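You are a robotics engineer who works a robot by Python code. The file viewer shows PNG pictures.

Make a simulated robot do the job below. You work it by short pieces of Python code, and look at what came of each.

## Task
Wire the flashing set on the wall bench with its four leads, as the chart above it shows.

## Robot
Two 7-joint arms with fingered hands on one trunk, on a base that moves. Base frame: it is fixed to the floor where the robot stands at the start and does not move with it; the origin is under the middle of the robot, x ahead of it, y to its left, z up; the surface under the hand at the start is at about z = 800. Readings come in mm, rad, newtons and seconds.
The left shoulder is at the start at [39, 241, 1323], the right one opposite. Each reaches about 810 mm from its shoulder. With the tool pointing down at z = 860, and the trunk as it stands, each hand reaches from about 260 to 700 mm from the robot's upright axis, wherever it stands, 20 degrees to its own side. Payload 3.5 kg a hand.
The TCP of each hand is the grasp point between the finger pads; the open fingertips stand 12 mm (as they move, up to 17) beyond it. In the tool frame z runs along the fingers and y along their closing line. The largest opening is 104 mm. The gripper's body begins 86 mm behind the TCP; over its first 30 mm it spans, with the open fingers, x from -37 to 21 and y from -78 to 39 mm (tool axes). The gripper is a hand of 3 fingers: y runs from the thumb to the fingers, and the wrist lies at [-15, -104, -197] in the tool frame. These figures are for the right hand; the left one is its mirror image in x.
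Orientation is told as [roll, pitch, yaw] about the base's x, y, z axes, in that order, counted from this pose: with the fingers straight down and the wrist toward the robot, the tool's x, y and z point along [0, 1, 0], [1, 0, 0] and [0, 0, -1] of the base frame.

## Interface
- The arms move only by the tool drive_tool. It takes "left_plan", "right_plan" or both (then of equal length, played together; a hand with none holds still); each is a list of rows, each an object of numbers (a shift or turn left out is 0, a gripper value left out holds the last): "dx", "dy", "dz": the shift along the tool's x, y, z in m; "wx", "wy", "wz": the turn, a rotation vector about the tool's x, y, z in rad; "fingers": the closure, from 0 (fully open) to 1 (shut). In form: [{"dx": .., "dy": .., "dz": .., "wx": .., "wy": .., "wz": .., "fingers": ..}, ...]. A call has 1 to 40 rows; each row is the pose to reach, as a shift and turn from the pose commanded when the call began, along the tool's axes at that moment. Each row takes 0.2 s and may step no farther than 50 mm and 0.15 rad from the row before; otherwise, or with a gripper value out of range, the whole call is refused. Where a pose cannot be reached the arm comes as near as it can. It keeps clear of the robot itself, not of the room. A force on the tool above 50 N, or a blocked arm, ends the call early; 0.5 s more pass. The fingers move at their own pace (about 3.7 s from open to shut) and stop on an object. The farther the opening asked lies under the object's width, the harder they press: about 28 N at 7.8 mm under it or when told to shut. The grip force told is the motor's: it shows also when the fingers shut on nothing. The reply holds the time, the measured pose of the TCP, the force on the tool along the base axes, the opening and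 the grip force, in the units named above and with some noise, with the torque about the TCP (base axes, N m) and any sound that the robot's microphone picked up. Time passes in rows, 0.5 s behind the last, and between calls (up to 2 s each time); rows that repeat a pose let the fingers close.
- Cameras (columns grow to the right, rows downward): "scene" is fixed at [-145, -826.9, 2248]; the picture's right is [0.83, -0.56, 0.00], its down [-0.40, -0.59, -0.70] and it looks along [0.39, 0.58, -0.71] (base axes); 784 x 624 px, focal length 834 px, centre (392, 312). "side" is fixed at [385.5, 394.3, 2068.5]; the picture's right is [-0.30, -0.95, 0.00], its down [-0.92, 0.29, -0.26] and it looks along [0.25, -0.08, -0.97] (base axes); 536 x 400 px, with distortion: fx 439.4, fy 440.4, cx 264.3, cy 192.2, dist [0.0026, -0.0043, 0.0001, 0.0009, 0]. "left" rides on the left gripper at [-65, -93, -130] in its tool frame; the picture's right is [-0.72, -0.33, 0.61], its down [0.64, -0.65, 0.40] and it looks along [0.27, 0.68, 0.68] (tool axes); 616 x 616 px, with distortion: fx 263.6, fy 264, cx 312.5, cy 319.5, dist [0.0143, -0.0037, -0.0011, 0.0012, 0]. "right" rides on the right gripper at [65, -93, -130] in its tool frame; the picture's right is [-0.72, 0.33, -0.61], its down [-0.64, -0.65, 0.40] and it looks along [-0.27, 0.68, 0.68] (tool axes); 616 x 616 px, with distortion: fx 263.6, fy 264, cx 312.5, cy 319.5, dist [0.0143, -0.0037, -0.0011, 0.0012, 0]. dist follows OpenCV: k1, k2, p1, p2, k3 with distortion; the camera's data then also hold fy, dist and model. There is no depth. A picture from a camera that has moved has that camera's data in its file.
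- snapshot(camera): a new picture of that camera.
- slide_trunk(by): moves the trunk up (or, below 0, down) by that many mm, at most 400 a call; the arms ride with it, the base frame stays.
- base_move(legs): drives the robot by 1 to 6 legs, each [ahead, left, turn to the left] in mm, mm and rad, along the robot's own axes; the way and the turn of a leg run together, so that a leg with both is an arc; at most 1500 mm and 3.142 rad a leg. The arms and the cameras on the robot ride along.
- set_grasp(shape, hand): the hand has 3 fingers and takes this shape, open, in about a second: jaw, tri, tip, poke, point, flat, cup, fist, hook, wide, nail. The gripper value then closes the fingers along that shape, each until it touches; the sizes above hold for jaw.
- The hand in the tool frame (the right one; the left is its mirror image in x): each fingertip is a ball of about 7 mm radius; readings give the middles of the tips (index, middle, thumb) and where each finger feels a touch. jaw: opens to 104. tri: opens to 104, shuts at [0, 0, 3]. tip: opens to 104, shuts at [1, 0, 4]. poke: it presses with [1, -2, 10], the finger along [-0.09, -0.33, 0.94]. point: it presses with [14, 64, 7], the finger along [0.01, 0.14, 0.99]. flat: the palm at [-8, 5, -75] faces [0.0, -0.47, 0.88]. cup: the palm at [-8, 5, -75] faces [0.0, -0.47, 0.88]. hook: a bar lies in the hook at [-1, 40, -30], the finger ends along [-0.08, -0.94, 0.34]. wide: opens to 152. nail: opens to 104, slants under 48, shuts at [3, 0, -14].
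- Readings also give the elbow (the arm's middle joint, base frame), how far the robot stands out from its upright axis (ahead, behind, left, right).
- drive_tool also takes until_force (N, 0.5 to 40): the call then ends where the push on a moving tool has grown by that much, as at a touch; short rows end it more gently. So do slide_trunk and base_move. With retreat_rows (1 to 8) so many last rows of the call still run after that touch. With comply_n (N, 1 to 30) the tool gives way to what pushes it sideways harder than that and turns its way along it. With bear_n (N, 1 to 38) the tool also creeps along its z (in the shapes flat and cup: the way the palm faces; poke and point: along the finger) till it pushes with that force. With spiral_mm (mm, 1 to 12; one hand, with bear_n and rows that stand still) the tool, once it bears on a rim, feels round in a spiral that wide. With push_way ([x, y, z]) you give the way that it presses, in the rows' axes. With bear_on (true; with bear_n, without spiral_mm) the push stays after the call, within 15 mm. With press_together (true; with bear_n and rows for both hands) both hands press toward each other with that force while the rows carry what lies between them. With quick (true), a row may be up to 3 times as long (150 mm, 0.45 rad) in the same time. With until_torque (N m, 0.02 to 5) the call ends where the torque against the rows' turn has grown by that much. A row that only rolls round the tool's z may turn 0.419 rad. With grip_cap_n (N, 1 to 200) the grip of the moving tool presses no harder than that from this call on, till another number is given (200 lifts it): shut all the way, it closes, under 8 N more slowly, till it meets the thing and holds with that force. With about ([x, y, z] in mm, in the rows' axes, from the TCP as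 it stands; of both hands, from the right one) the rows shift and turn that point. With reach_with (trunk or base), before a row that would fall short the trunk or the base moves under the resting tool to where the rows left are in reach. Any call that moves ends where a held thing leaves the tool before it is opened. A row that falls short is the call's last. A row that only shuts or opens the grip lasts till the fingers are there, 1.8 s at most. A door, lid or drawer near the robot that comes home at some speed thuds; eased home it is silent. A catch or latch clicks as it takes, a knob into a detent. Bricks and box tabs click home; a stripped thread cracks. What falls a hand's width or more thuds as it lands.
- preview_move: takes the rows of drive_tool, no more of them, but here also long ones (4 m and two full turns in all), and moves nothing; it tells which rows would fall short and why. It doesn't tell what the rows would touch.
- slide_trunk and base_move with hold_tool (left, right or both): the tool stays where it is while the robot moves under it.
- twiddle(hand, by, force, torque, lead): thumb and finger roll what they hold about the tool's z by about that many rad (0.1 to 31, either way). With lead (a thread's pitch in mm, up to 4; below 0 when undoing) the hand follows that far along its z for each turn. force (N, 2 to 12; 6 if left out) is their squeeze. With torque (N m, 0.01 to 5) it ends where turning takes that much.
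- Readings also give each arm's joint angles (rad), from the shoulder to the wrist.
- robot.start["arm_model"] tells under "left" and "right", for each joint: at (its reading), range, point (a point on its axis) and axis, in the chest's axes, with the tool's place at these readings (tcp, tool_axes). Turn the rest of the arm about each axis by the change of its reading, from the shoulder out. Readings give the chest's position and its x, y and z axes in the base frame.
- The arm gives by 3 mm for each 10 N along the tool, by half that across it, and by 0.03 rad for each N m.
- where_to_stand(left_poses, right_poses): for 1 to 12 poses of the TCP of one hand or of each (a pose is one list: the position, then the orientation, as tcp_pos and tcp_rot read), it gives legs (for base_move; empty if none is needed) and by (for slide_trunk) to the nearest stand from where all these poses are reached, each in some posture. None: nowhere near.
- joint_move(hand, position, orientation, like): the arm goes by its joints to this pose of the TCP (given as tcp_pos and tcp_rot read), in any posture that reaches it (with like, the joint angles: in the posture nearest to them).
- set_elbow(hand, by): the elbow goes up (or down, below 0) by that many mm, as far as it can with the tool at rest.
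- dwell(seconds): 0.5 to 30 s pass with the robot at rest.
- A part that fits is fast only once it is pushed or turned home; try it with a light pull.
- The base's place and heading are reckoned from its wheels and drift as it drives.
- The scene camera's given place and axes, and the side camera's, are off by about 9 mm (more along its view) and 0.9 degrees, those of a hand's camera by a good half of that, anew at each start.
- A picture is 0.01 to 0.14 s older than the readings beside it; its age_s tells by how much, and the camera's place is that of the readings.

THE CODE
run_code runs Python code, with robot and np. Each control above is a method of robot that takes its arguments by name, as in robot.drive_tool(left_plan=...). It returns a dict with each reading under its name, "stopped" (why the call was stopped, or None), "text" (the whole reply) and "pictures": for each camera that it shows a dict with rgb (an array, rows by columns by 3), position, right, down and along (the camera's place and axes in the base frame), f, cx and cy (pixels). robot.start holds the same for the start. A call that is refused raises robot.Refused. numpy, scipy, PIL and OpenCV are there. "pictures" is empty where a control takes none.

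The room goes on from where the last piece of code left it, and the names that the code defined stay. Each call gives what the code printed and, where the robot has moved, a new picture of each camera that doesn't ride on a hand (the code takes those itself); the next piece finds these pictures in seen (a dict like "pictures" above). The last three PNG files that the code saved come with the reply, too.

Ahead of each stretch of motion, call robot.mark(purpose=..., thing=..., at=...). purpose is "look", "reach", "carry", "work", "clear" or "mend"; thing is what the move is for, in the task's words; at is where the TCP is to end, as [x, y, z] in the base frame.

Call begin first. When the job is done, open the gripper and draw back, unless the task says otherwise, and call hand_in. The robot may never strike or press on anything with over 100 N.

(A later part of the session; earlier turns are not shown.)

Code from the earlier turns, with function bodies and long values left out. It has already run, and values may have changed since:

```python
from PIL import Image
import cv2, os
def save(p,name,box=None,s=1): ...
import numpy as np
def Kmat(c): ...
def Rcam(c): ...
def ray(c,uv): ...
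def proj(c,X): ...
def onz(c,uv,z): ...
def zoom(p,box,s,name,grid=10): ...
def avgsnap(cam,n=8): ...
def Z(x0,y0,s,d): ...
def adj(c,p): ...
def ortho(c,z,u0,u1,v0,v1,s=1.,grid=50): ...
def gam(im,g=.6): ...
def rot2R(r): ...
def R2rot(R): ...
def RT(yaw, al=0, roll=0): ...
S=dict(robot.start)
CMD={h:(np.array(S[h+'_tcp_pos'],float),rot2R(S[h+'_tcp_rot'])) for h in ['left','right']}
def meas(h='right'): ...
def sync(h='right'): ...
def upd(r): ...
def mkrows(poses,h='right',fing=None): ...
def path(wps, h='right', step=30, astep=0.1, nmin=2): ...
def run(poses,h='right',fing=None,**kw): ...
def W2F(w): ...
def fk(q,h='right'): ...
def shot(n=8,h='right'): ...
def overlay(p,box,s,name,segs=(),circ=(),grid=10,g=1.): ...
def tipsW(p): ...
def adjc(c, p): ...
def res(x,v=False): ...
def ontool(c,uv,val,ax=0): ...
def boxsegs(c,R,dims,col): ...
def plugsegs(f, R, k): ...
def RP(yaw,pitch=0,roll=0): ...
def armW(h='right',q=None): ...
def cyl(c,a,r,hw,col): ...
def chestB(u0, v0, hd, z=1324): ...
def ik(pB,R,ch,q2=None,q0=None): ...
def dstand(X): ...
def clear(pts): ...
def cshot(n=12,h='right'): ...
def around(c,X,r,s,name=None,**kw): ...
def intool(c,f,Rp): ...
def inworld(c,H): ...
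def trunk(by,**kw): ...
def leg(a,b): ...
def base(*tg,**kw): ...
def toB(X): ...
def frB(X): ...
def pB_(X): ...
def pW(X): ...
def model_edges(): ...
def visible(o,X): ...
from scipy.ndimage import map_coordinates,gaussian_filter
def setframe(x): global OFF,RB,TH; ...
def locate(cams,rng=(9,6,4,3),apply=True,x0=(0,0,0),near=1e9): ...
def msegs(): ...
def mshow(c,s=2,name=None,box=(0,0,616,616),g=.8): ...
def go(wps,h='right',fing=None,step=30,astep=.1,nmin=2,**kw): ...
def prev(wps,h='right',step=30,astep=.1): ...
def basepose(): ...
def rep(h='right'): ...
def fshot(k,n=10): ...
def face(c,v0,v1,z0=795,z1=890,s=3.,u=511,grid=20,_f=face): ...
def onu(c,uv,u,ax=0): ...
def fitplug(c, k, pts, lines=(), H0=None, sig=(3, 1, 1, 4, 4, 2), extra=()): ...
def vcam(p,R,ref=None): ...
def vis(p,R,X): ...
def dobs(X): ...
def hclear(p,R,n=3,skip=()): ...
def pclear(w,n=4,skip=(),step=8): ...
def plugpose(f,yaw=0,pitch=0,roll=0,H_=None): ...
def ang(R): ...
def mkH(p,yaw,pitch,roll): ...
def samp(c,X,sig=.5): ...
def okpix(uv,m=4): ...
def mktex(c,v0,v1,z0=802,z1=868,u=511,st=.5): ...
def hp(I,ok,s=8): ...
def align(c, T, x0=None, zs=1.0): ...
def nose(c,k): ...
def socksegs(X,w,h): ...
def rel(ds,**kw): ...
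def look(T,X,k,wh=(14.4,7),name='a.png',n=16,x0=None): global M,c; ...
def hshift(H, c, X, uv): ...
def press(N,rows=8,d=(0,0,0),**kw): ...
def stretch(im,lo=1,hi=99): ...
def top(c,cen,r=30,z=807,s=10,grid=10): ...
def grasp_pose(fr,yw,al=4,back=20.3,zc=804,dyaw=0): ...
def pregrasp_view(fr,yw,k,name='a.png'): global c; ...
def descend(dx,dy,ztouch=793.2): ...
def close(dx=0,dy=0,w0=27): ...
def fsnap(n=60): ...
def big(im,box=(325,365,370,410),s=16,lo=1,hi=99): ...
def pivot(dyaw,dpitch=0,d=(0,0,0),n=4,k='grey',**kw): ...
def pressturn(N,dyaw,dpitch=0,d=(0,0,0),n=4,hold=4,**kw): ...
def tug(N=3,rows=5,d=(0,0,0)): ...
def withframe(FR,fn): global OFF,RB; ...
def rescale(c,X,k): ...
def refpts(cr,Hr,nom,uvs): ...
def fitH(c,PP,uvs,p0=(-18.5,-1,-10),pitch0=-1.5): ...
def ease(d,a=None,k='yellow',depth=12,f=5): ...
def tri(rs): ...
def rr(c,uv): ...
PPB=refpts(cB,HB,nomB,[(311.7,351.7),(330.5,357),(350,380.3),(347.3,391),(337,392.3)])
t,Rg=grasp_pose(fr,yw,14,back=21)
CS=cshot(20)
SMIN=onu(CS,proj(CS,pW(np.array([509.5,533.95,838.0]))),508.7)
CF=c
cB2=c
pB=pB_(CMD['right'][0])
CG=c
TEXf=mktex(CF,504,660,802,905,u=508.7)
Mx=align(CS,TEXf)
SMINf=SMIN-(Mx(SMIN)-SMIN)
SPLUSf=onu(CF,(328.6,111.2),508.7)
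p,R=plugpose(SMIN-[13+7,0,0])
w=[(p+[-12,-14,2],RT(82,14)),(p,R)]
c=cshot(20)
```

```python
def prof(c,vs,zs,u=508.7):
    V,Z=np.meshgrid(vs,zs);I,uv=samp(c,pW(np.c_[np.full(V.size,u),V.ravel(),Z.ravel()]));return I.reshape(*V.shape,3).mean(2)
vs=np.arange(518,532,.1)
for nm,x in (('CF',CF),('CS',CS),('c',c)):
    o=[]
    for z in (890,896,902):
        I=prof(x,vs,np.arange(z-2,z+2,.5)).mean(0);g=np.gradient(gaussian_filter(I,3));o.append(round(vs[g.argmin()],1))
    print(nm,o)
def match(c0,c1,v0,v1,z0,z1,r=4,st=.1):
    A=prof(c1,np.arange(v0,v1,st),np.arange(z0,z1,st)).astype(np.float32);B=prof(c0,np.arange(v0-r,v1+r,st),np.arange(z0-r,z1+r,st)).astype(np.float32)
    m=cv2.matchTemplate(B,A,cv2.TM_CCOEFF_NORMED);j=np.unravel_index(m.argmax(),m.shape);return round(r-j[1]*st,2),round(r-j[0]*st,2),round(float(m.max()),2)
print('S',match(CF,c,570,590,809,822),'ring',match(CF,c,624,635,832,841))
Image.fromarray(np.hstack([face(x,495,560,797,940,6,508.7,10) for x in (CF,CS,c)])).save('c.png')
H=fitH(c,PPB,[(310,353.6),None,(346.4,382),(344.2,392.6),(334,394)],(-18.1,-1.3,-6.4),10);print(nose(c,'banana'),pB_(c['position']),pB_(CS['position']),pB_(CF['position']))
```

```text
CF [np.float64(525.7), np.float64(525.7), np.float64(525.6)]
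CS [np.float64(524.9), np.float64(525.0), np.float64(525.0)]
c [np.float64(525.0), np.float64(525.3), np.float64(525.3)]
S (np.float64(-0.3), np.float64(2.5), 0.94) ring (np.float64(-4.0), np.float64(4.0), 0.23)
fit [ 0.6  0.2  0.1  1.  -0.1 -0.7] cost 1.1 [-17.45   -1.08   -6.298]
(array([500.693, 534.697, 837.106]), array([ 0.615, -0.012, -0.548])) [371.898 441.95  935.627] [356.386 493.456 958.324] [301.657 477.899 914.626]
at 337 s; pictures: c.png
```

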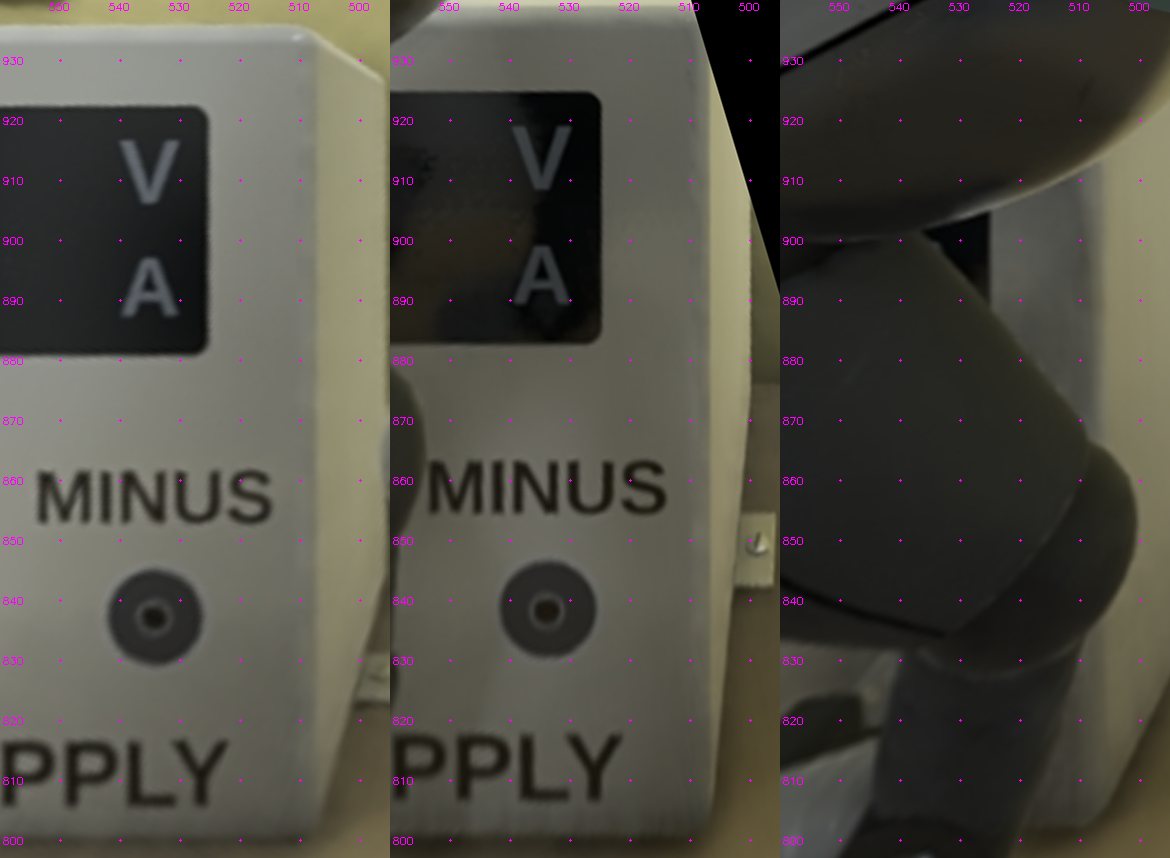

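```python
robot.mark(purpose='work',thing='black lead, plug into the supply MINUS',at=pW(np.array([493,536,829.])).round().tolist())
nn,a=nose(c,'banana');SK=rescale(c,(508.7,534.0,839.8),1.008);d=SK-nn;print(SK,d)
p0=pB_(meas()[0]);d0=d.copy();cprev=c
ease(d,a*0,k='banana',depth=14,f=4)
print('in',(pB_(meas()[0])-p0-d0).round(1))
c=cshot(16);print(nose(c,'banana'))
Image.fromarray(np.hstack([overlay(c,(295,335,375,415),7,None,sg,g=.55) for sg in ((),plugsegs(*inworld(c,H),'banana')+socksegs(SK,16,16))])).save('a.png')
```

```text
[509.794 534.736 839.033] [9.101 0.039 1.927]
t 339.4 B [482.9 536.8 829.9] F [ 0.1 -0.4  0.1] w 4.6 g 20.0 q [-0.15  1.07 -0.57  1.94  0.09 -0.65  0.67] elb [ 506.  194. 1159.] cz 1322.1
   > right_touch: [[0.2, 4.0, -8.9], -, [0.8, -6.5, -10.7]]
   > stopped in row 11 (right hand): the force on the tool changed by as much as was asked; the commanded pose now lies on the row's line, as far along as the tool got
in [1.5 0.9 1. ]
(array([510.13 , 534.525, 839.667]), array([ 0.528, -0.06 , -0.511]))
at 339 s; pictures: scene, side, a.png
```

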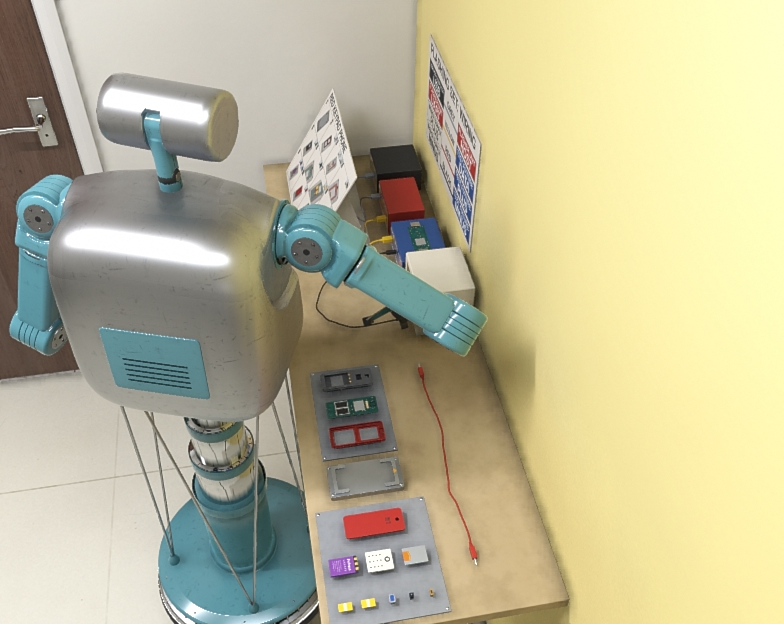

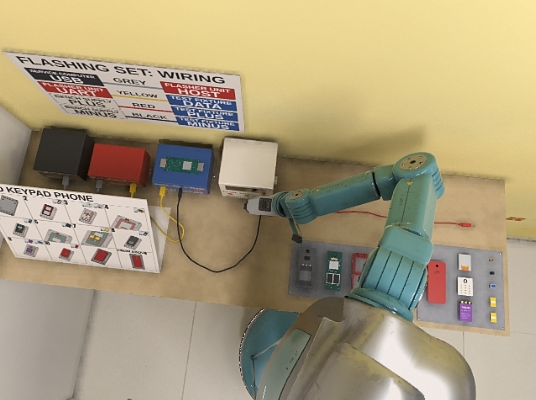

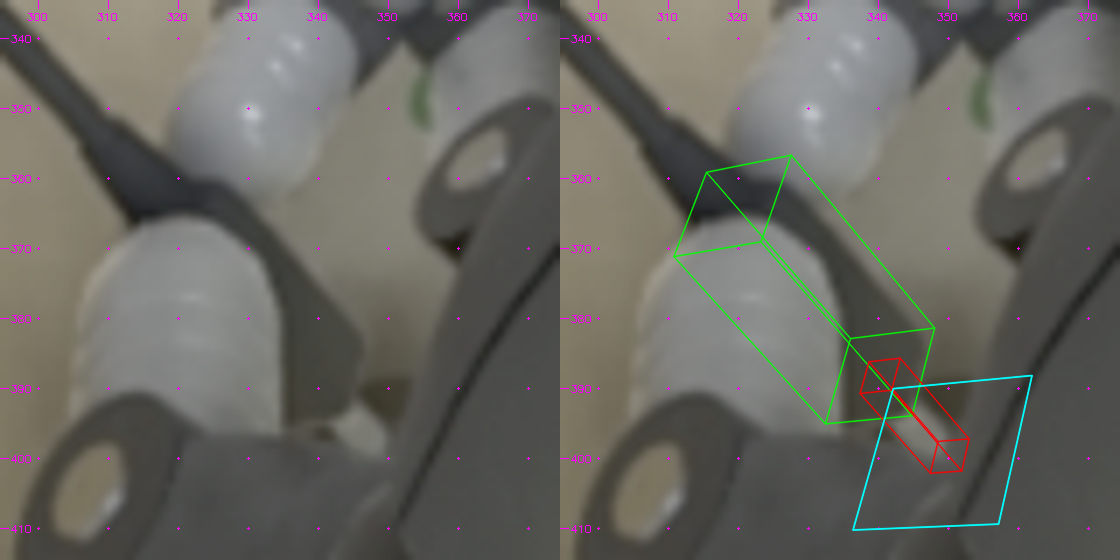

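```python
im=fsnap(60);Image.fromarray(big(im,(328,372,360,405),24,1,99)).save('a.png')
print(onu(c,(348.5,398.7),509.8),toB(S['right_ft_torque']))
Image.fromarray(face(c,510,600,797,860,12,509.8,5)).save('b.png')
```

```text
[509.8   535.125 838.379] [-0.03   0.019  0.01 ]
at 339 s; pictures: a.png, b.png
```

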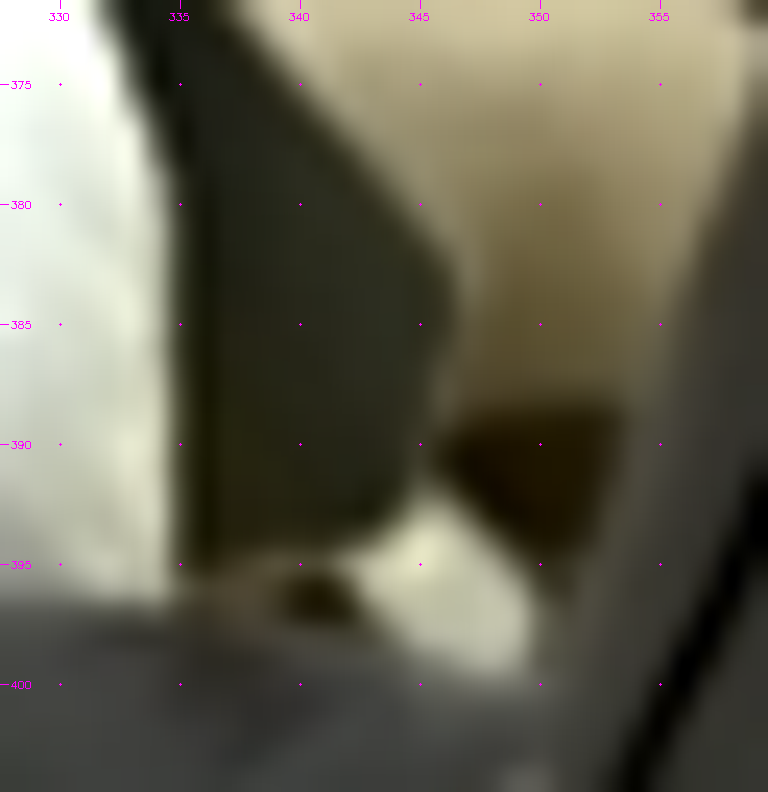

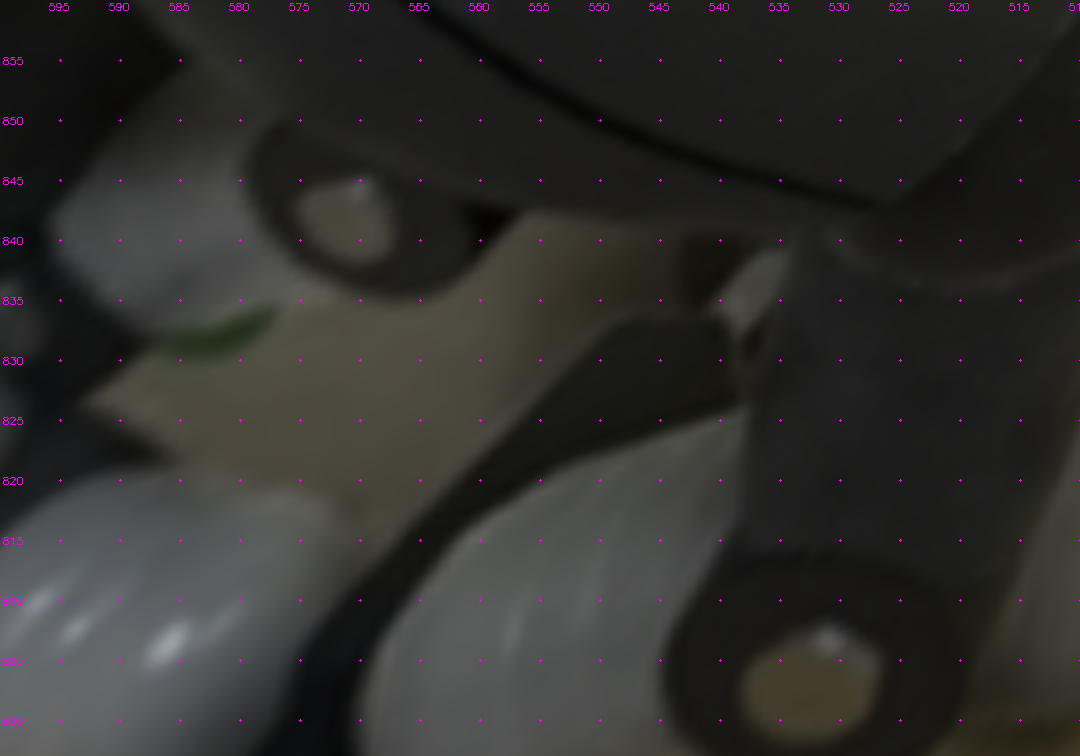

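```python
press(14,rows=10,d=(0,-.3,-.3),grip_cap_n=26)
c=cshot(12);print(nose(c,'banana'))
im=fsnap(30);Image.fromarray(big(im,(305,345,362,405),14,1,95)).save('b.png');print(toB(S['right_ft_torque']))
```

```text
t 341.7 B [493.2 537.1 828.7] F [-10.5   1.7   1.2] w 4.7 g 26.3 q [-0.14  1.09 -0.58  1.91  0.12 -0.61  0.66] elb [ 508.  195. 1165.] cz 1322.7
   > meanF B [-10.1   2.    0.9]
   > right_touch: [[-0.1, 2.5, -9.5], -, [2.3, -7.0, -9.4]]
   > heard: snap
(array([520.814, 533.54 , 838.47 ]), array([ 0.893,  0.363, -0.441]))
[ 0.001 -0.076  0.05 ]
at 342 s; pictures: scene, side, b.png
```

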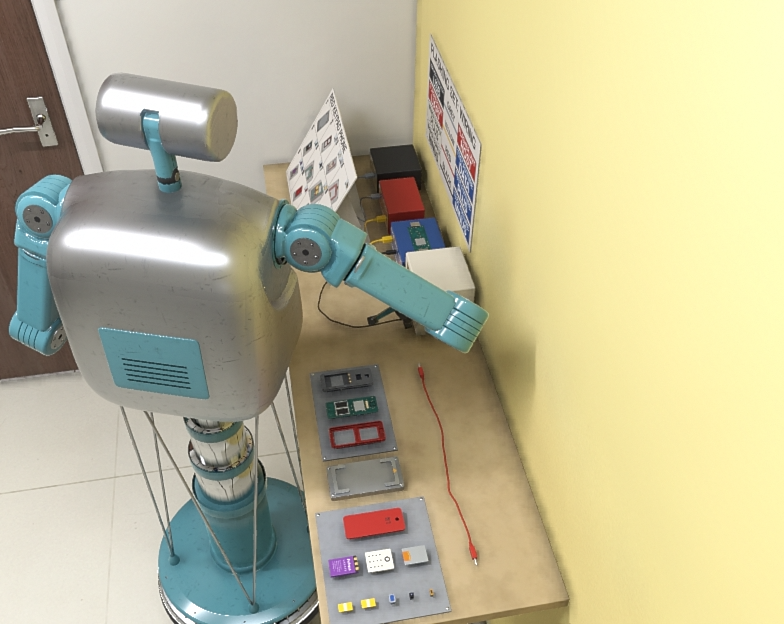

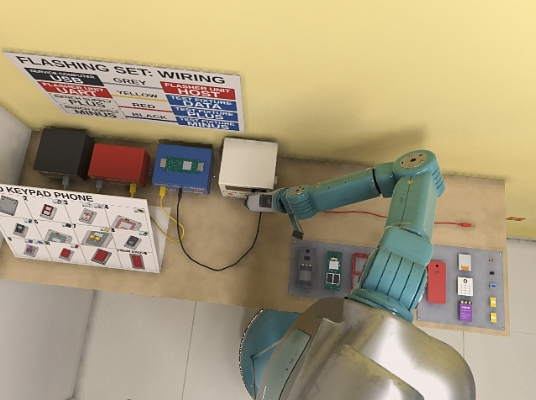

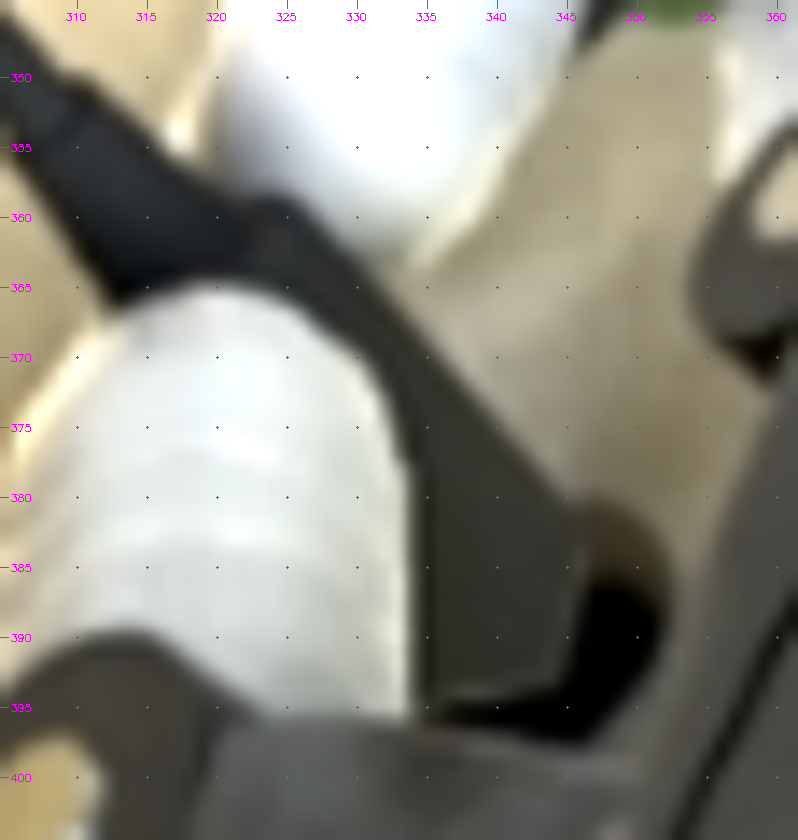

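```python
press(14,rows=3,d=(0,.4,.2))
im=fsnap(20)
tug()
im2=fsnap(20);Image.fromarray(np.hstack([big(x,(305,345,362,405),10,1,95) for x in (im,im2)])).save('b.png')
sd=fshot('side',12);sc=fshot('scene',12)
Image.fromarray(np.hstack([top(x,(490,-60),55,805,6) for x in (sd,sc)])).save('a.png')
for v0 in (-60,-100,-140,-180):
    ch=chestB(25,v0,70);q=None;print(v0)
    for p,R in [((497,-63,795),RT(0,11)),((495,-50,880),RT(5,8)),((490,40,950),RT(5,-5)),((482,180,1080),RT(12,-30)),((470,300,1190),RT(16,-46)),((460,370,1250),RT(18,-55)),((430,470,1130),RT(28,-40))]:
        q,e,pts=ik(p,R,ch,None,q);print('  ',np.round(q,2),round(e,1),pts[3].round())
```

```text
t 342.4 B [493.4 536.4 830.4] F [-13.1   1.2   1. ] w 4.7 g 26.4 q [-0.14  1.1  -0.58  1.91  0.13 -0.61  0.66] elb [ 510.  196. 1164.] cz 1322.7
   > meanF B [-12.3   1.8   0.7]
   > right_touch: [[1.0, 3.0, -8.9], -, [1.7, -7.0, -10.2]]
t 343.6 B [490.5 534.9 829.4] F [4.6 0.6 0.5] w 3.7 g 25.8 q [-0.15  1.08 -0.57  1.92  0.1  -0.64  0.66] elb [ 509.  195. 1166.] cz 1322.2
   > meanF B [0.4 1.2 1.2]
   > right_touch: [[0.8, 3.3, -8.7], -, [-0.1, -6.5, -9.7]]
-60
   [-0.64  0.51 -0.02  2.   -0.28 -1.41  1.55] 0.0 [ 351. -294. 1102.]
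   [-0.78  0.59  0.12  2.33 -0.18 -1.52  1.46] 0.0 [ 368. -320. 1134.]
   [ 0.82  1.48 -1.66  2.46  0.27 -1.54  2.47] 6.3 [ 556. -175. 1282.]
   [ 2.19  1.48 -2.52  2.46  0.52 -1.26  2.41] 21.4 [ 562. -162. 1327.]
   [ 2.26  1.25 -2.31  2.36  0.6  -1.16  2.61] 0.0 [ 562. -103. 1377.]
   [ 2.24  1.08 -2.2   2.18  0.63 -1.03  2.7 ] 0.0 [ 553.  -61. 1403.]
   [ 1.95  0.66 -2.22  1.67  0.73 -0.78  2.53] 0.0 [ 505.   66. 1388.]
-100
   [-0.49  0.53 -0.11  1.96 -0.26 -1.5   1.56] 0.0 [ 367. -303. 1085.]
   [-0.6   0.63  0.01  2.29 -0.16 -1.63  1.47] 0.0 [ 388. -324. 1111.]
   [-0.36  0.6   0.02  2.41 -0.07 -1.75  1.45] 0.0 [ 400. -274. 1084.]
   [ 0.08  0.55  0.04  2.45  0.15 -1.75  1.43] 0.0 [ 426. -168. 1068.]
   [ 0.54  0.42 -0.07  2.22  0.19 -1.72  1.43] 0.0 [ 430.  -42. 1092.]
   [ 0.75  0.32 -0.12  2.03  0.17 -1.6   1.45] 0.0 [ 420.   17. 1121.]
   [ 0.85  0.2  -0.32  1.47  0.14 -1.31  1.27] 0.0 [ 392.   54. 1136.]
-140
   [-0.35  0.53 -0.19  1.9  -0.25 -1.56  1.55] 0.0 [ 376. -309. 1069.]
   [-0.41  0.63 -0.1   2.22 -0.16 -1.71  1.45] 0.0 [ 399. -326. 1090.]
   [-0.18  0.58 -0.09  2.32 -0.09 -1.81  1.43] 0.0 [ 407. -270. 1069.]
   [ 0.22  0.49 -0.06  2.32  0.08 -1.75  1.4 ] 0.0 [ 422. -166. 1065.]
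   [ 0.63  0.35 -0.12  2.08  0.12 -1.66  1.41] 0.0 [ 419.  -53. 1100.]
   [ 0.82  0.25 -0.16  1.86  0.12 -1.52  1.43] 0.0 [ 407.    1. 1133.]
   [ 0.97  0.13 -0.32  1.23  0.11 -1.2   1.25] 0.0 [ 378.   43. 1161.]
-180
   [-0.2   0.5  -0.26  1.82 -0.25 -1.61  1.54] 0.0 [ 381. -312. 1057.]
   [-0.24  0.6  -0.18  2.14 -0.16 -1.77  1.43] 0.0 [ 404. -326. 1073.]
   [-0.01  0.53 -0.18  2.21 -0.12 -1.84  1.41] 0.0 [ 408. -267. 1060.]
   [ 0.35  0.44 -0.13  2.18  0.03 -1.73  1.39] 0.0 [ 417. -169. 1068.]
   [ 0.71  0.29 -0.17  1.92  0.07 -1.59  1.4 ] 0.0 [ 409.  -66. 1111.]
   [ 0.9   0.19 -0.18  1.68  0.07 -1.42  1.42] 0.0 [ 397.  -17. 1149.]
   [ 1.11  0.05 -0.31  0.92  0.08 -1.05  1.23] 0.0 [ 363.   31. 1199.]
at 344 s; pictures: scene, side, b.png, a.png
```

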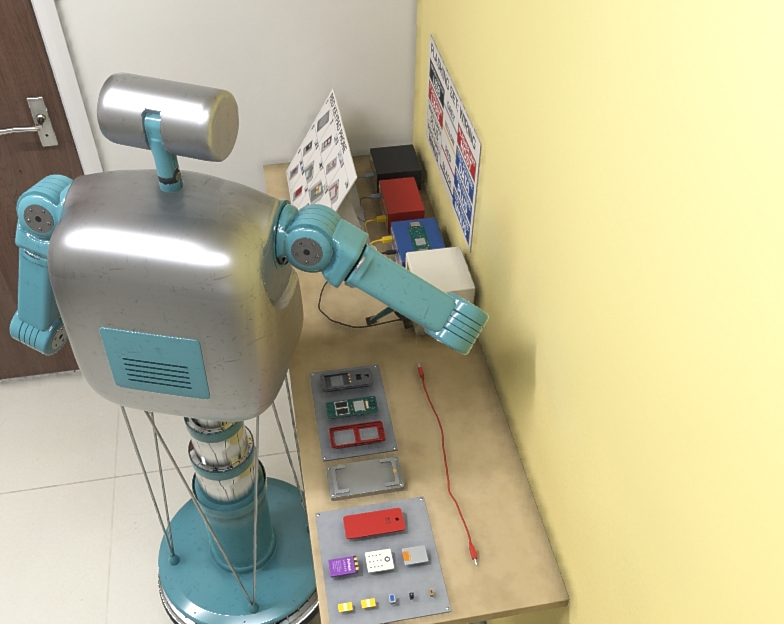

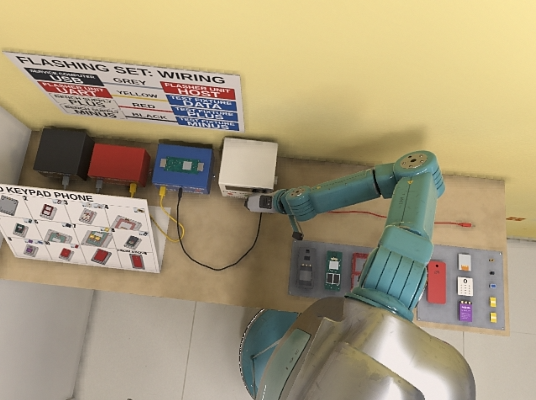

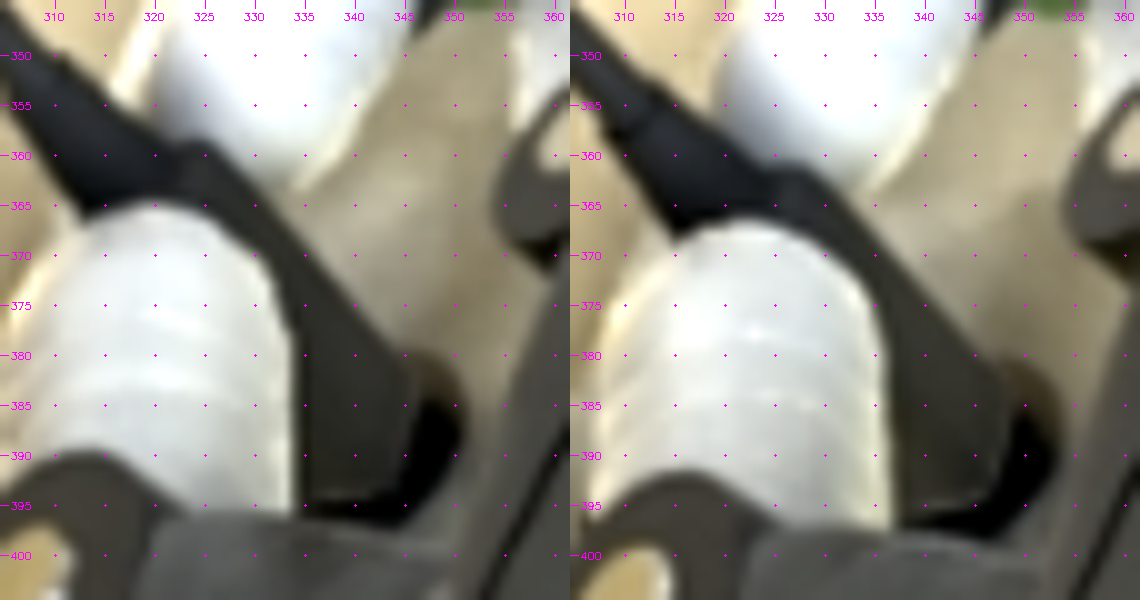

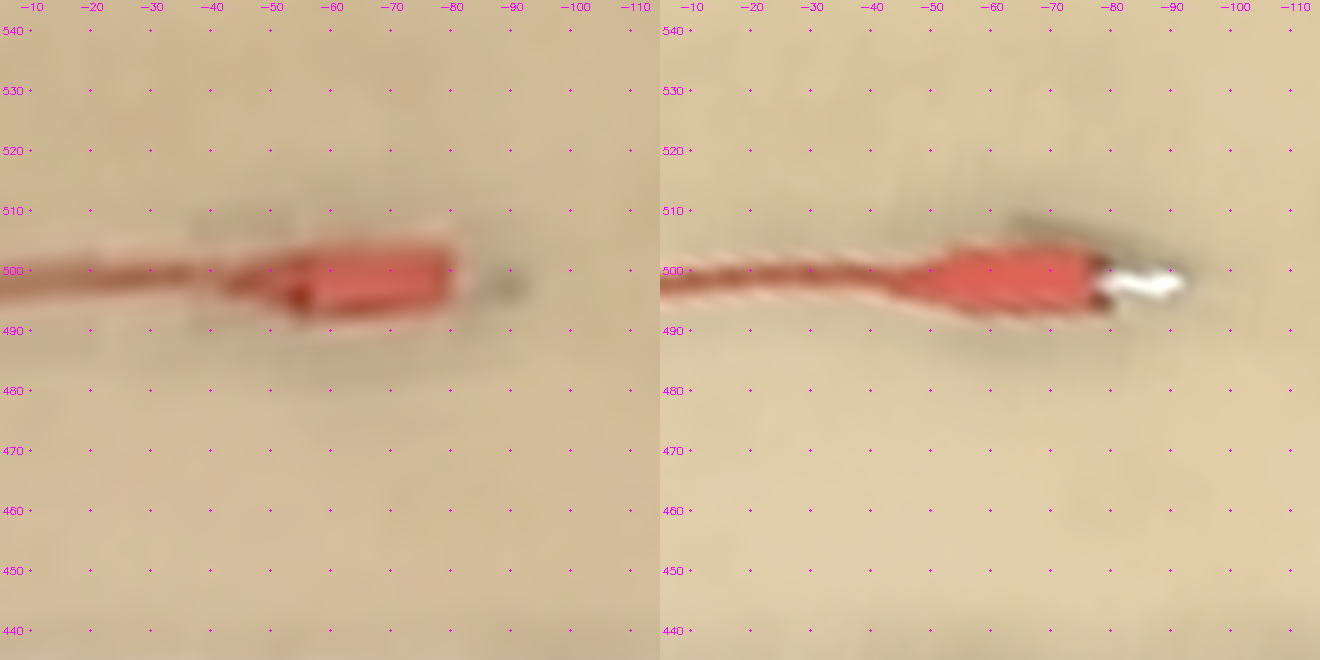

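```python
ims=[]
for x in (sd,sc):
    im=top(x,(100,-150),550,0,0.6,100).copy()
    cv2.circle(im,(int((400+130)*.6),int((650-25)*.6)),int(240*.6),(255,0,0),1);ims.append(im)
Image.fromarray(np.hstack(ims)).save('a.png')
Image.fromarray(np.hstack([robot.start['pictures'][k]['rgb'] for k in ('left','right') if k in robot.start['pictures']])).save('b.png') if 'right' in robot.start['pictures'] else print(robot.start['pictures'].keys())
```

```text
at 344 s; pictures: a.png, b.png
```

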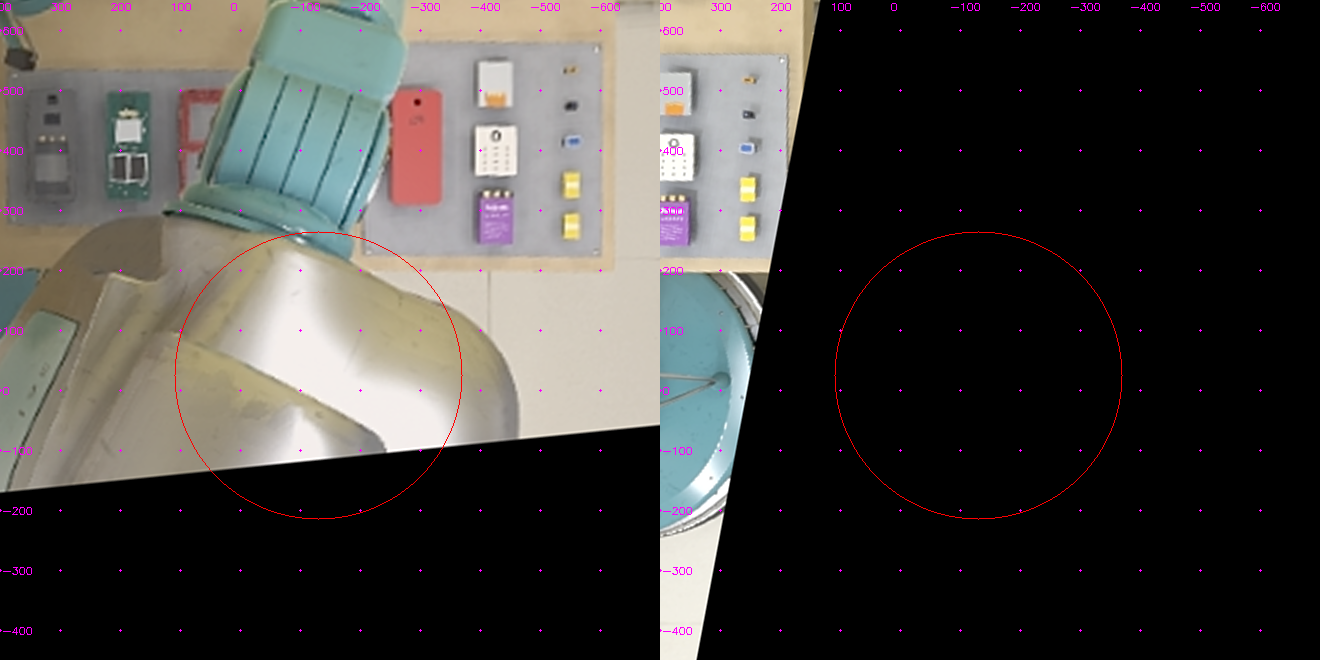

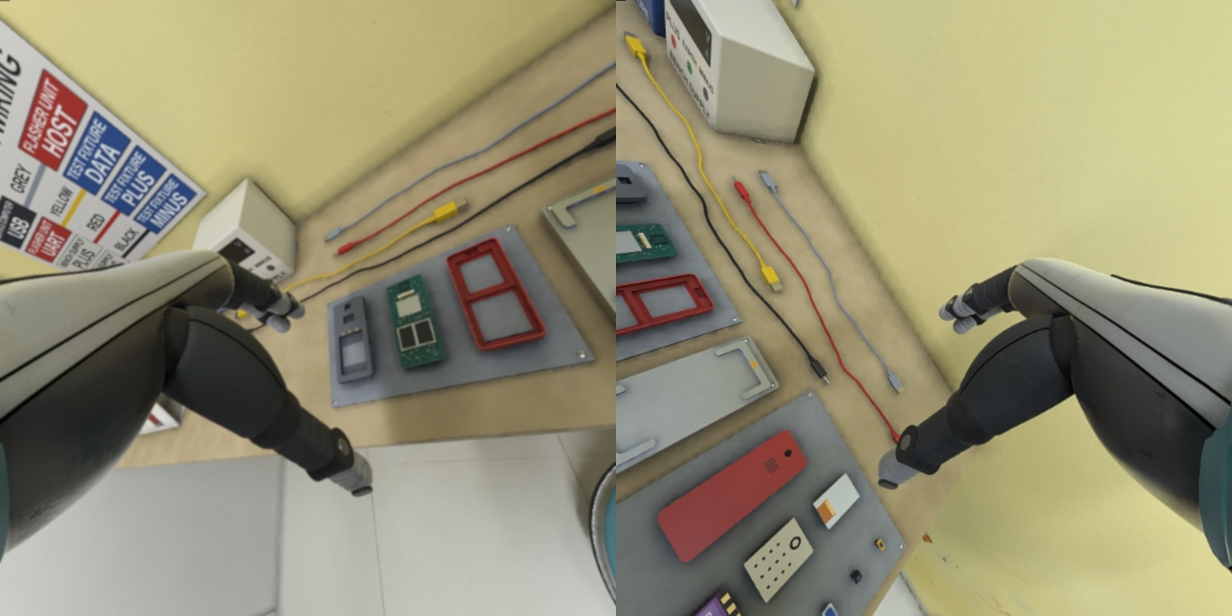

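```python
cl=robot.snapshot(camera='left')['pictures']['left']
segs=[(pW(np.array([u,v,0.])),pW(np.array([u,v,760.])),(255,0,0)) for u,v in ((230,1240),)]
a=overlay(cl,(0,0,616,616),1,None,segs,grid=0)
s0=robot.start['pictures']['left']
b=overlay(s0,(0,0,616,616),1,None,segs+[(pW(np.array([230,540,0.])),pW(np.array([230,540,760.])),(255,0,0))],grid=0)
Image.fromarray(np.hstack([a,b])).save('a.png')
```

```text
at 344 s; pictures: a.png
```

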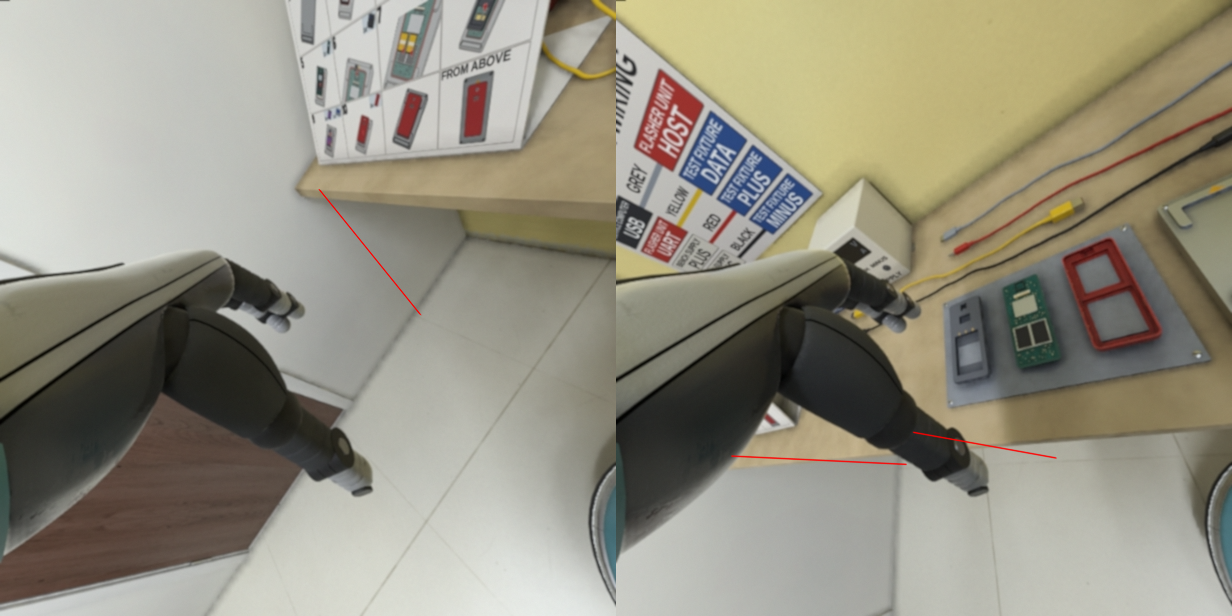

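```python
robot.mark(purpose='clear',thing='black lead, plug in the supply MINUS',at=pW(np.array([476,531,866.])).round().tolist())
run([CMD['right']],fing=W2F(21));sync()
fr=np.array([498,-79.8]);yw=-90.5
t,Rg=grasp_pose(fr,yw,11,back=20.5);print(t)
p=pB_(CMD['right'][0]);R=CMD['right'][1];b0=np.array(basepose());b1=np.array([25,-130,70.])
w=[(p+[-4,0,14],R),(p+[-14,-4,36],R)]
wb=[((468,475,876),RT(58,12)),(t+np.r_[(b0-b1)[:2],80],Rg)]
ok=prev(w+wb);print(ok,pclear(w+wb,6,skip=('nose',)))
if ok:
    go(w+wb,step=18,astep=.11)
    robot.mark(purpose='reach',thing='red lead, first plug',at=pW(t).round().tolist())
    c=cshot(8);mshow(c,1.5,'b.png') if False else Image.fromarray(c['rgb'].astype(np.uint8)).save('b.png')
```

```text
t 345.5 B [490.5 534.9 829.4] F [-0.7 -0.2 -0.1] w 22.3 g 0.0 q [-0.15  1.09 -0.57  1.92  0.11 -0.63  0.66] elb [ 508.  194. 1162.] cz 1322.2
   > meanF B [ 0.2 -0.1  0.1]
[498.435 -64.347 793.775]
True [(2, ('iPIP', 'boxw')), (8, ('mPIP', 'boxw')), (10, ('knuck', 'boxw')), (11, ('palm', 'boxw')), (13, ('mDIP', 'boxw')), (19, ('iDIP', 'boxw'))]
t 349.8 B [498.7 402.2 872.1] F [0.6 0.5 0.4] w 22.4 g 0.1 q [-0.43  0.65 -0.1   2.21 -0.14 -1.78  1.53] elb [ 404.  147. 1096.] cz 1322.2
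at 350 s; pictures: scene, side, b.png
```

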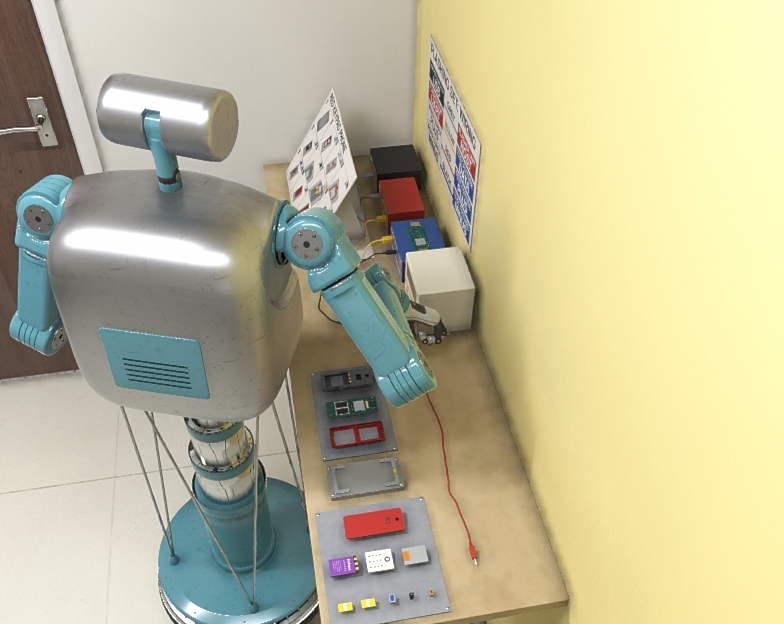

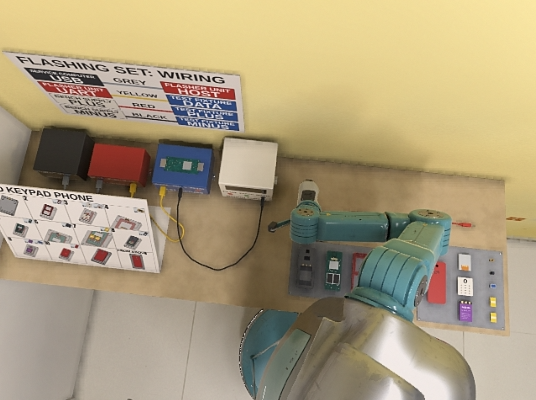

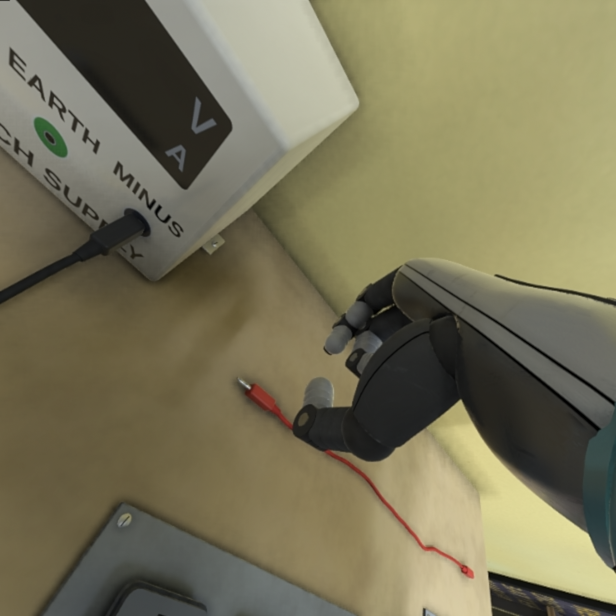

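```python
overlay(c,(440,520,616,616),7,'a.png',(),g=.6)
for uv in ((495,577),(540,585),(580,600),(520,605),(560,612)): print(onu(c,uv,650).round(),onu(c,uv,0,2).round(),onu(c,uv,-400,1).round())
```

```text
[ 650. -942.  615.] [ 1055. -3330.     0.] [ 558. -400.  755.]
[ 650. -877.  758.] [ 1460. -5434.     0.] [ 565. -400.  837.]
[ 650. -938.  843.] [ 2093. -9423.    -0.] [ 558. -400.  897.]
[  650. -1364.   590.] [ 1014. -4138.     0.] [ 524. -400.  795.]
[  650. -1244.   743.] [ 1397. -6568.     0.] [ 532. -400.  861.]
at 350 s; pictures: a.png
```

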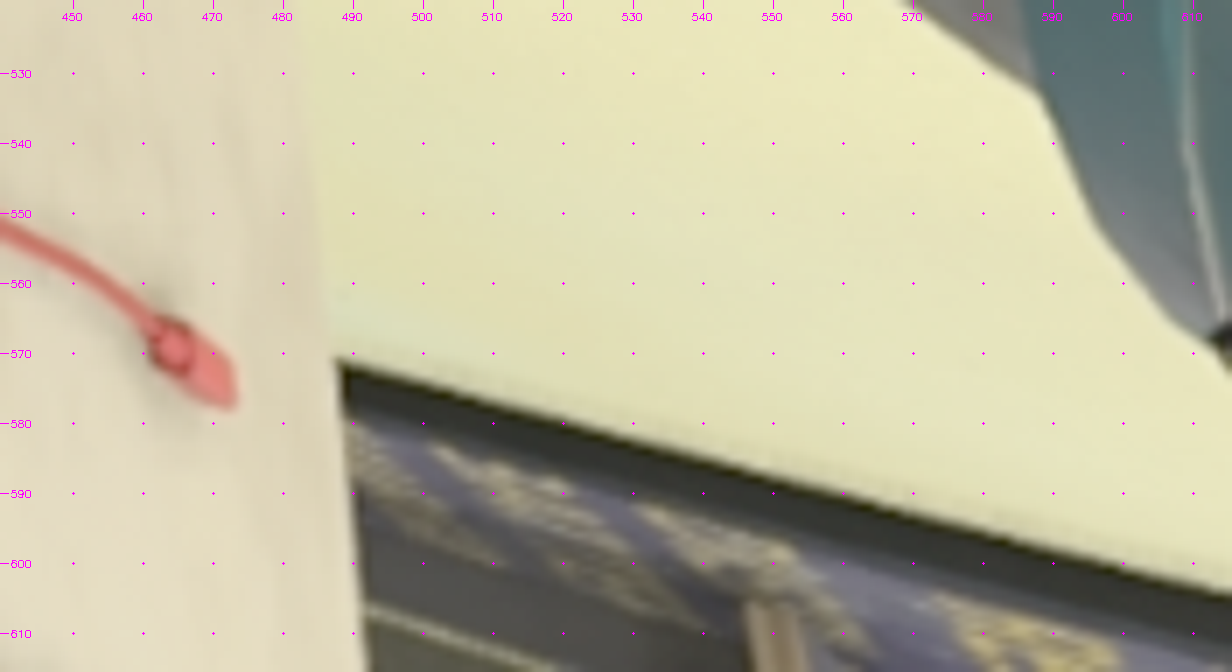

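```python
base(tuple(b1))
c=cshot(12);x=locate([('right',c)],rng=(16,12,8,6,4,3),apply=False)
mshow(c,2,'b.png');Image.fromarray(top(c,(498,-65),35,805,10)).save('a.png')
```

```text
t 353.0 B [494.2 -61.7 873. ] F [ 0.  -0.3  1.5] w 22.4 g 0.0 q [-0.43  0.65 -0.11  2.21 -0.14 -1.78  1.53] elb [ 401. -317. 1093.] cz 1322.1
   base [  21.4 -130.5   69.8] left B [-85. 269. 963.] out [416.0, 240.0, 391.0, 493.0]
locate du,dv,deg [  4.7 -15.3] -0.28 n 34 med 0.01
at 353 s; pictures: scene, side, b.png, a.png
```

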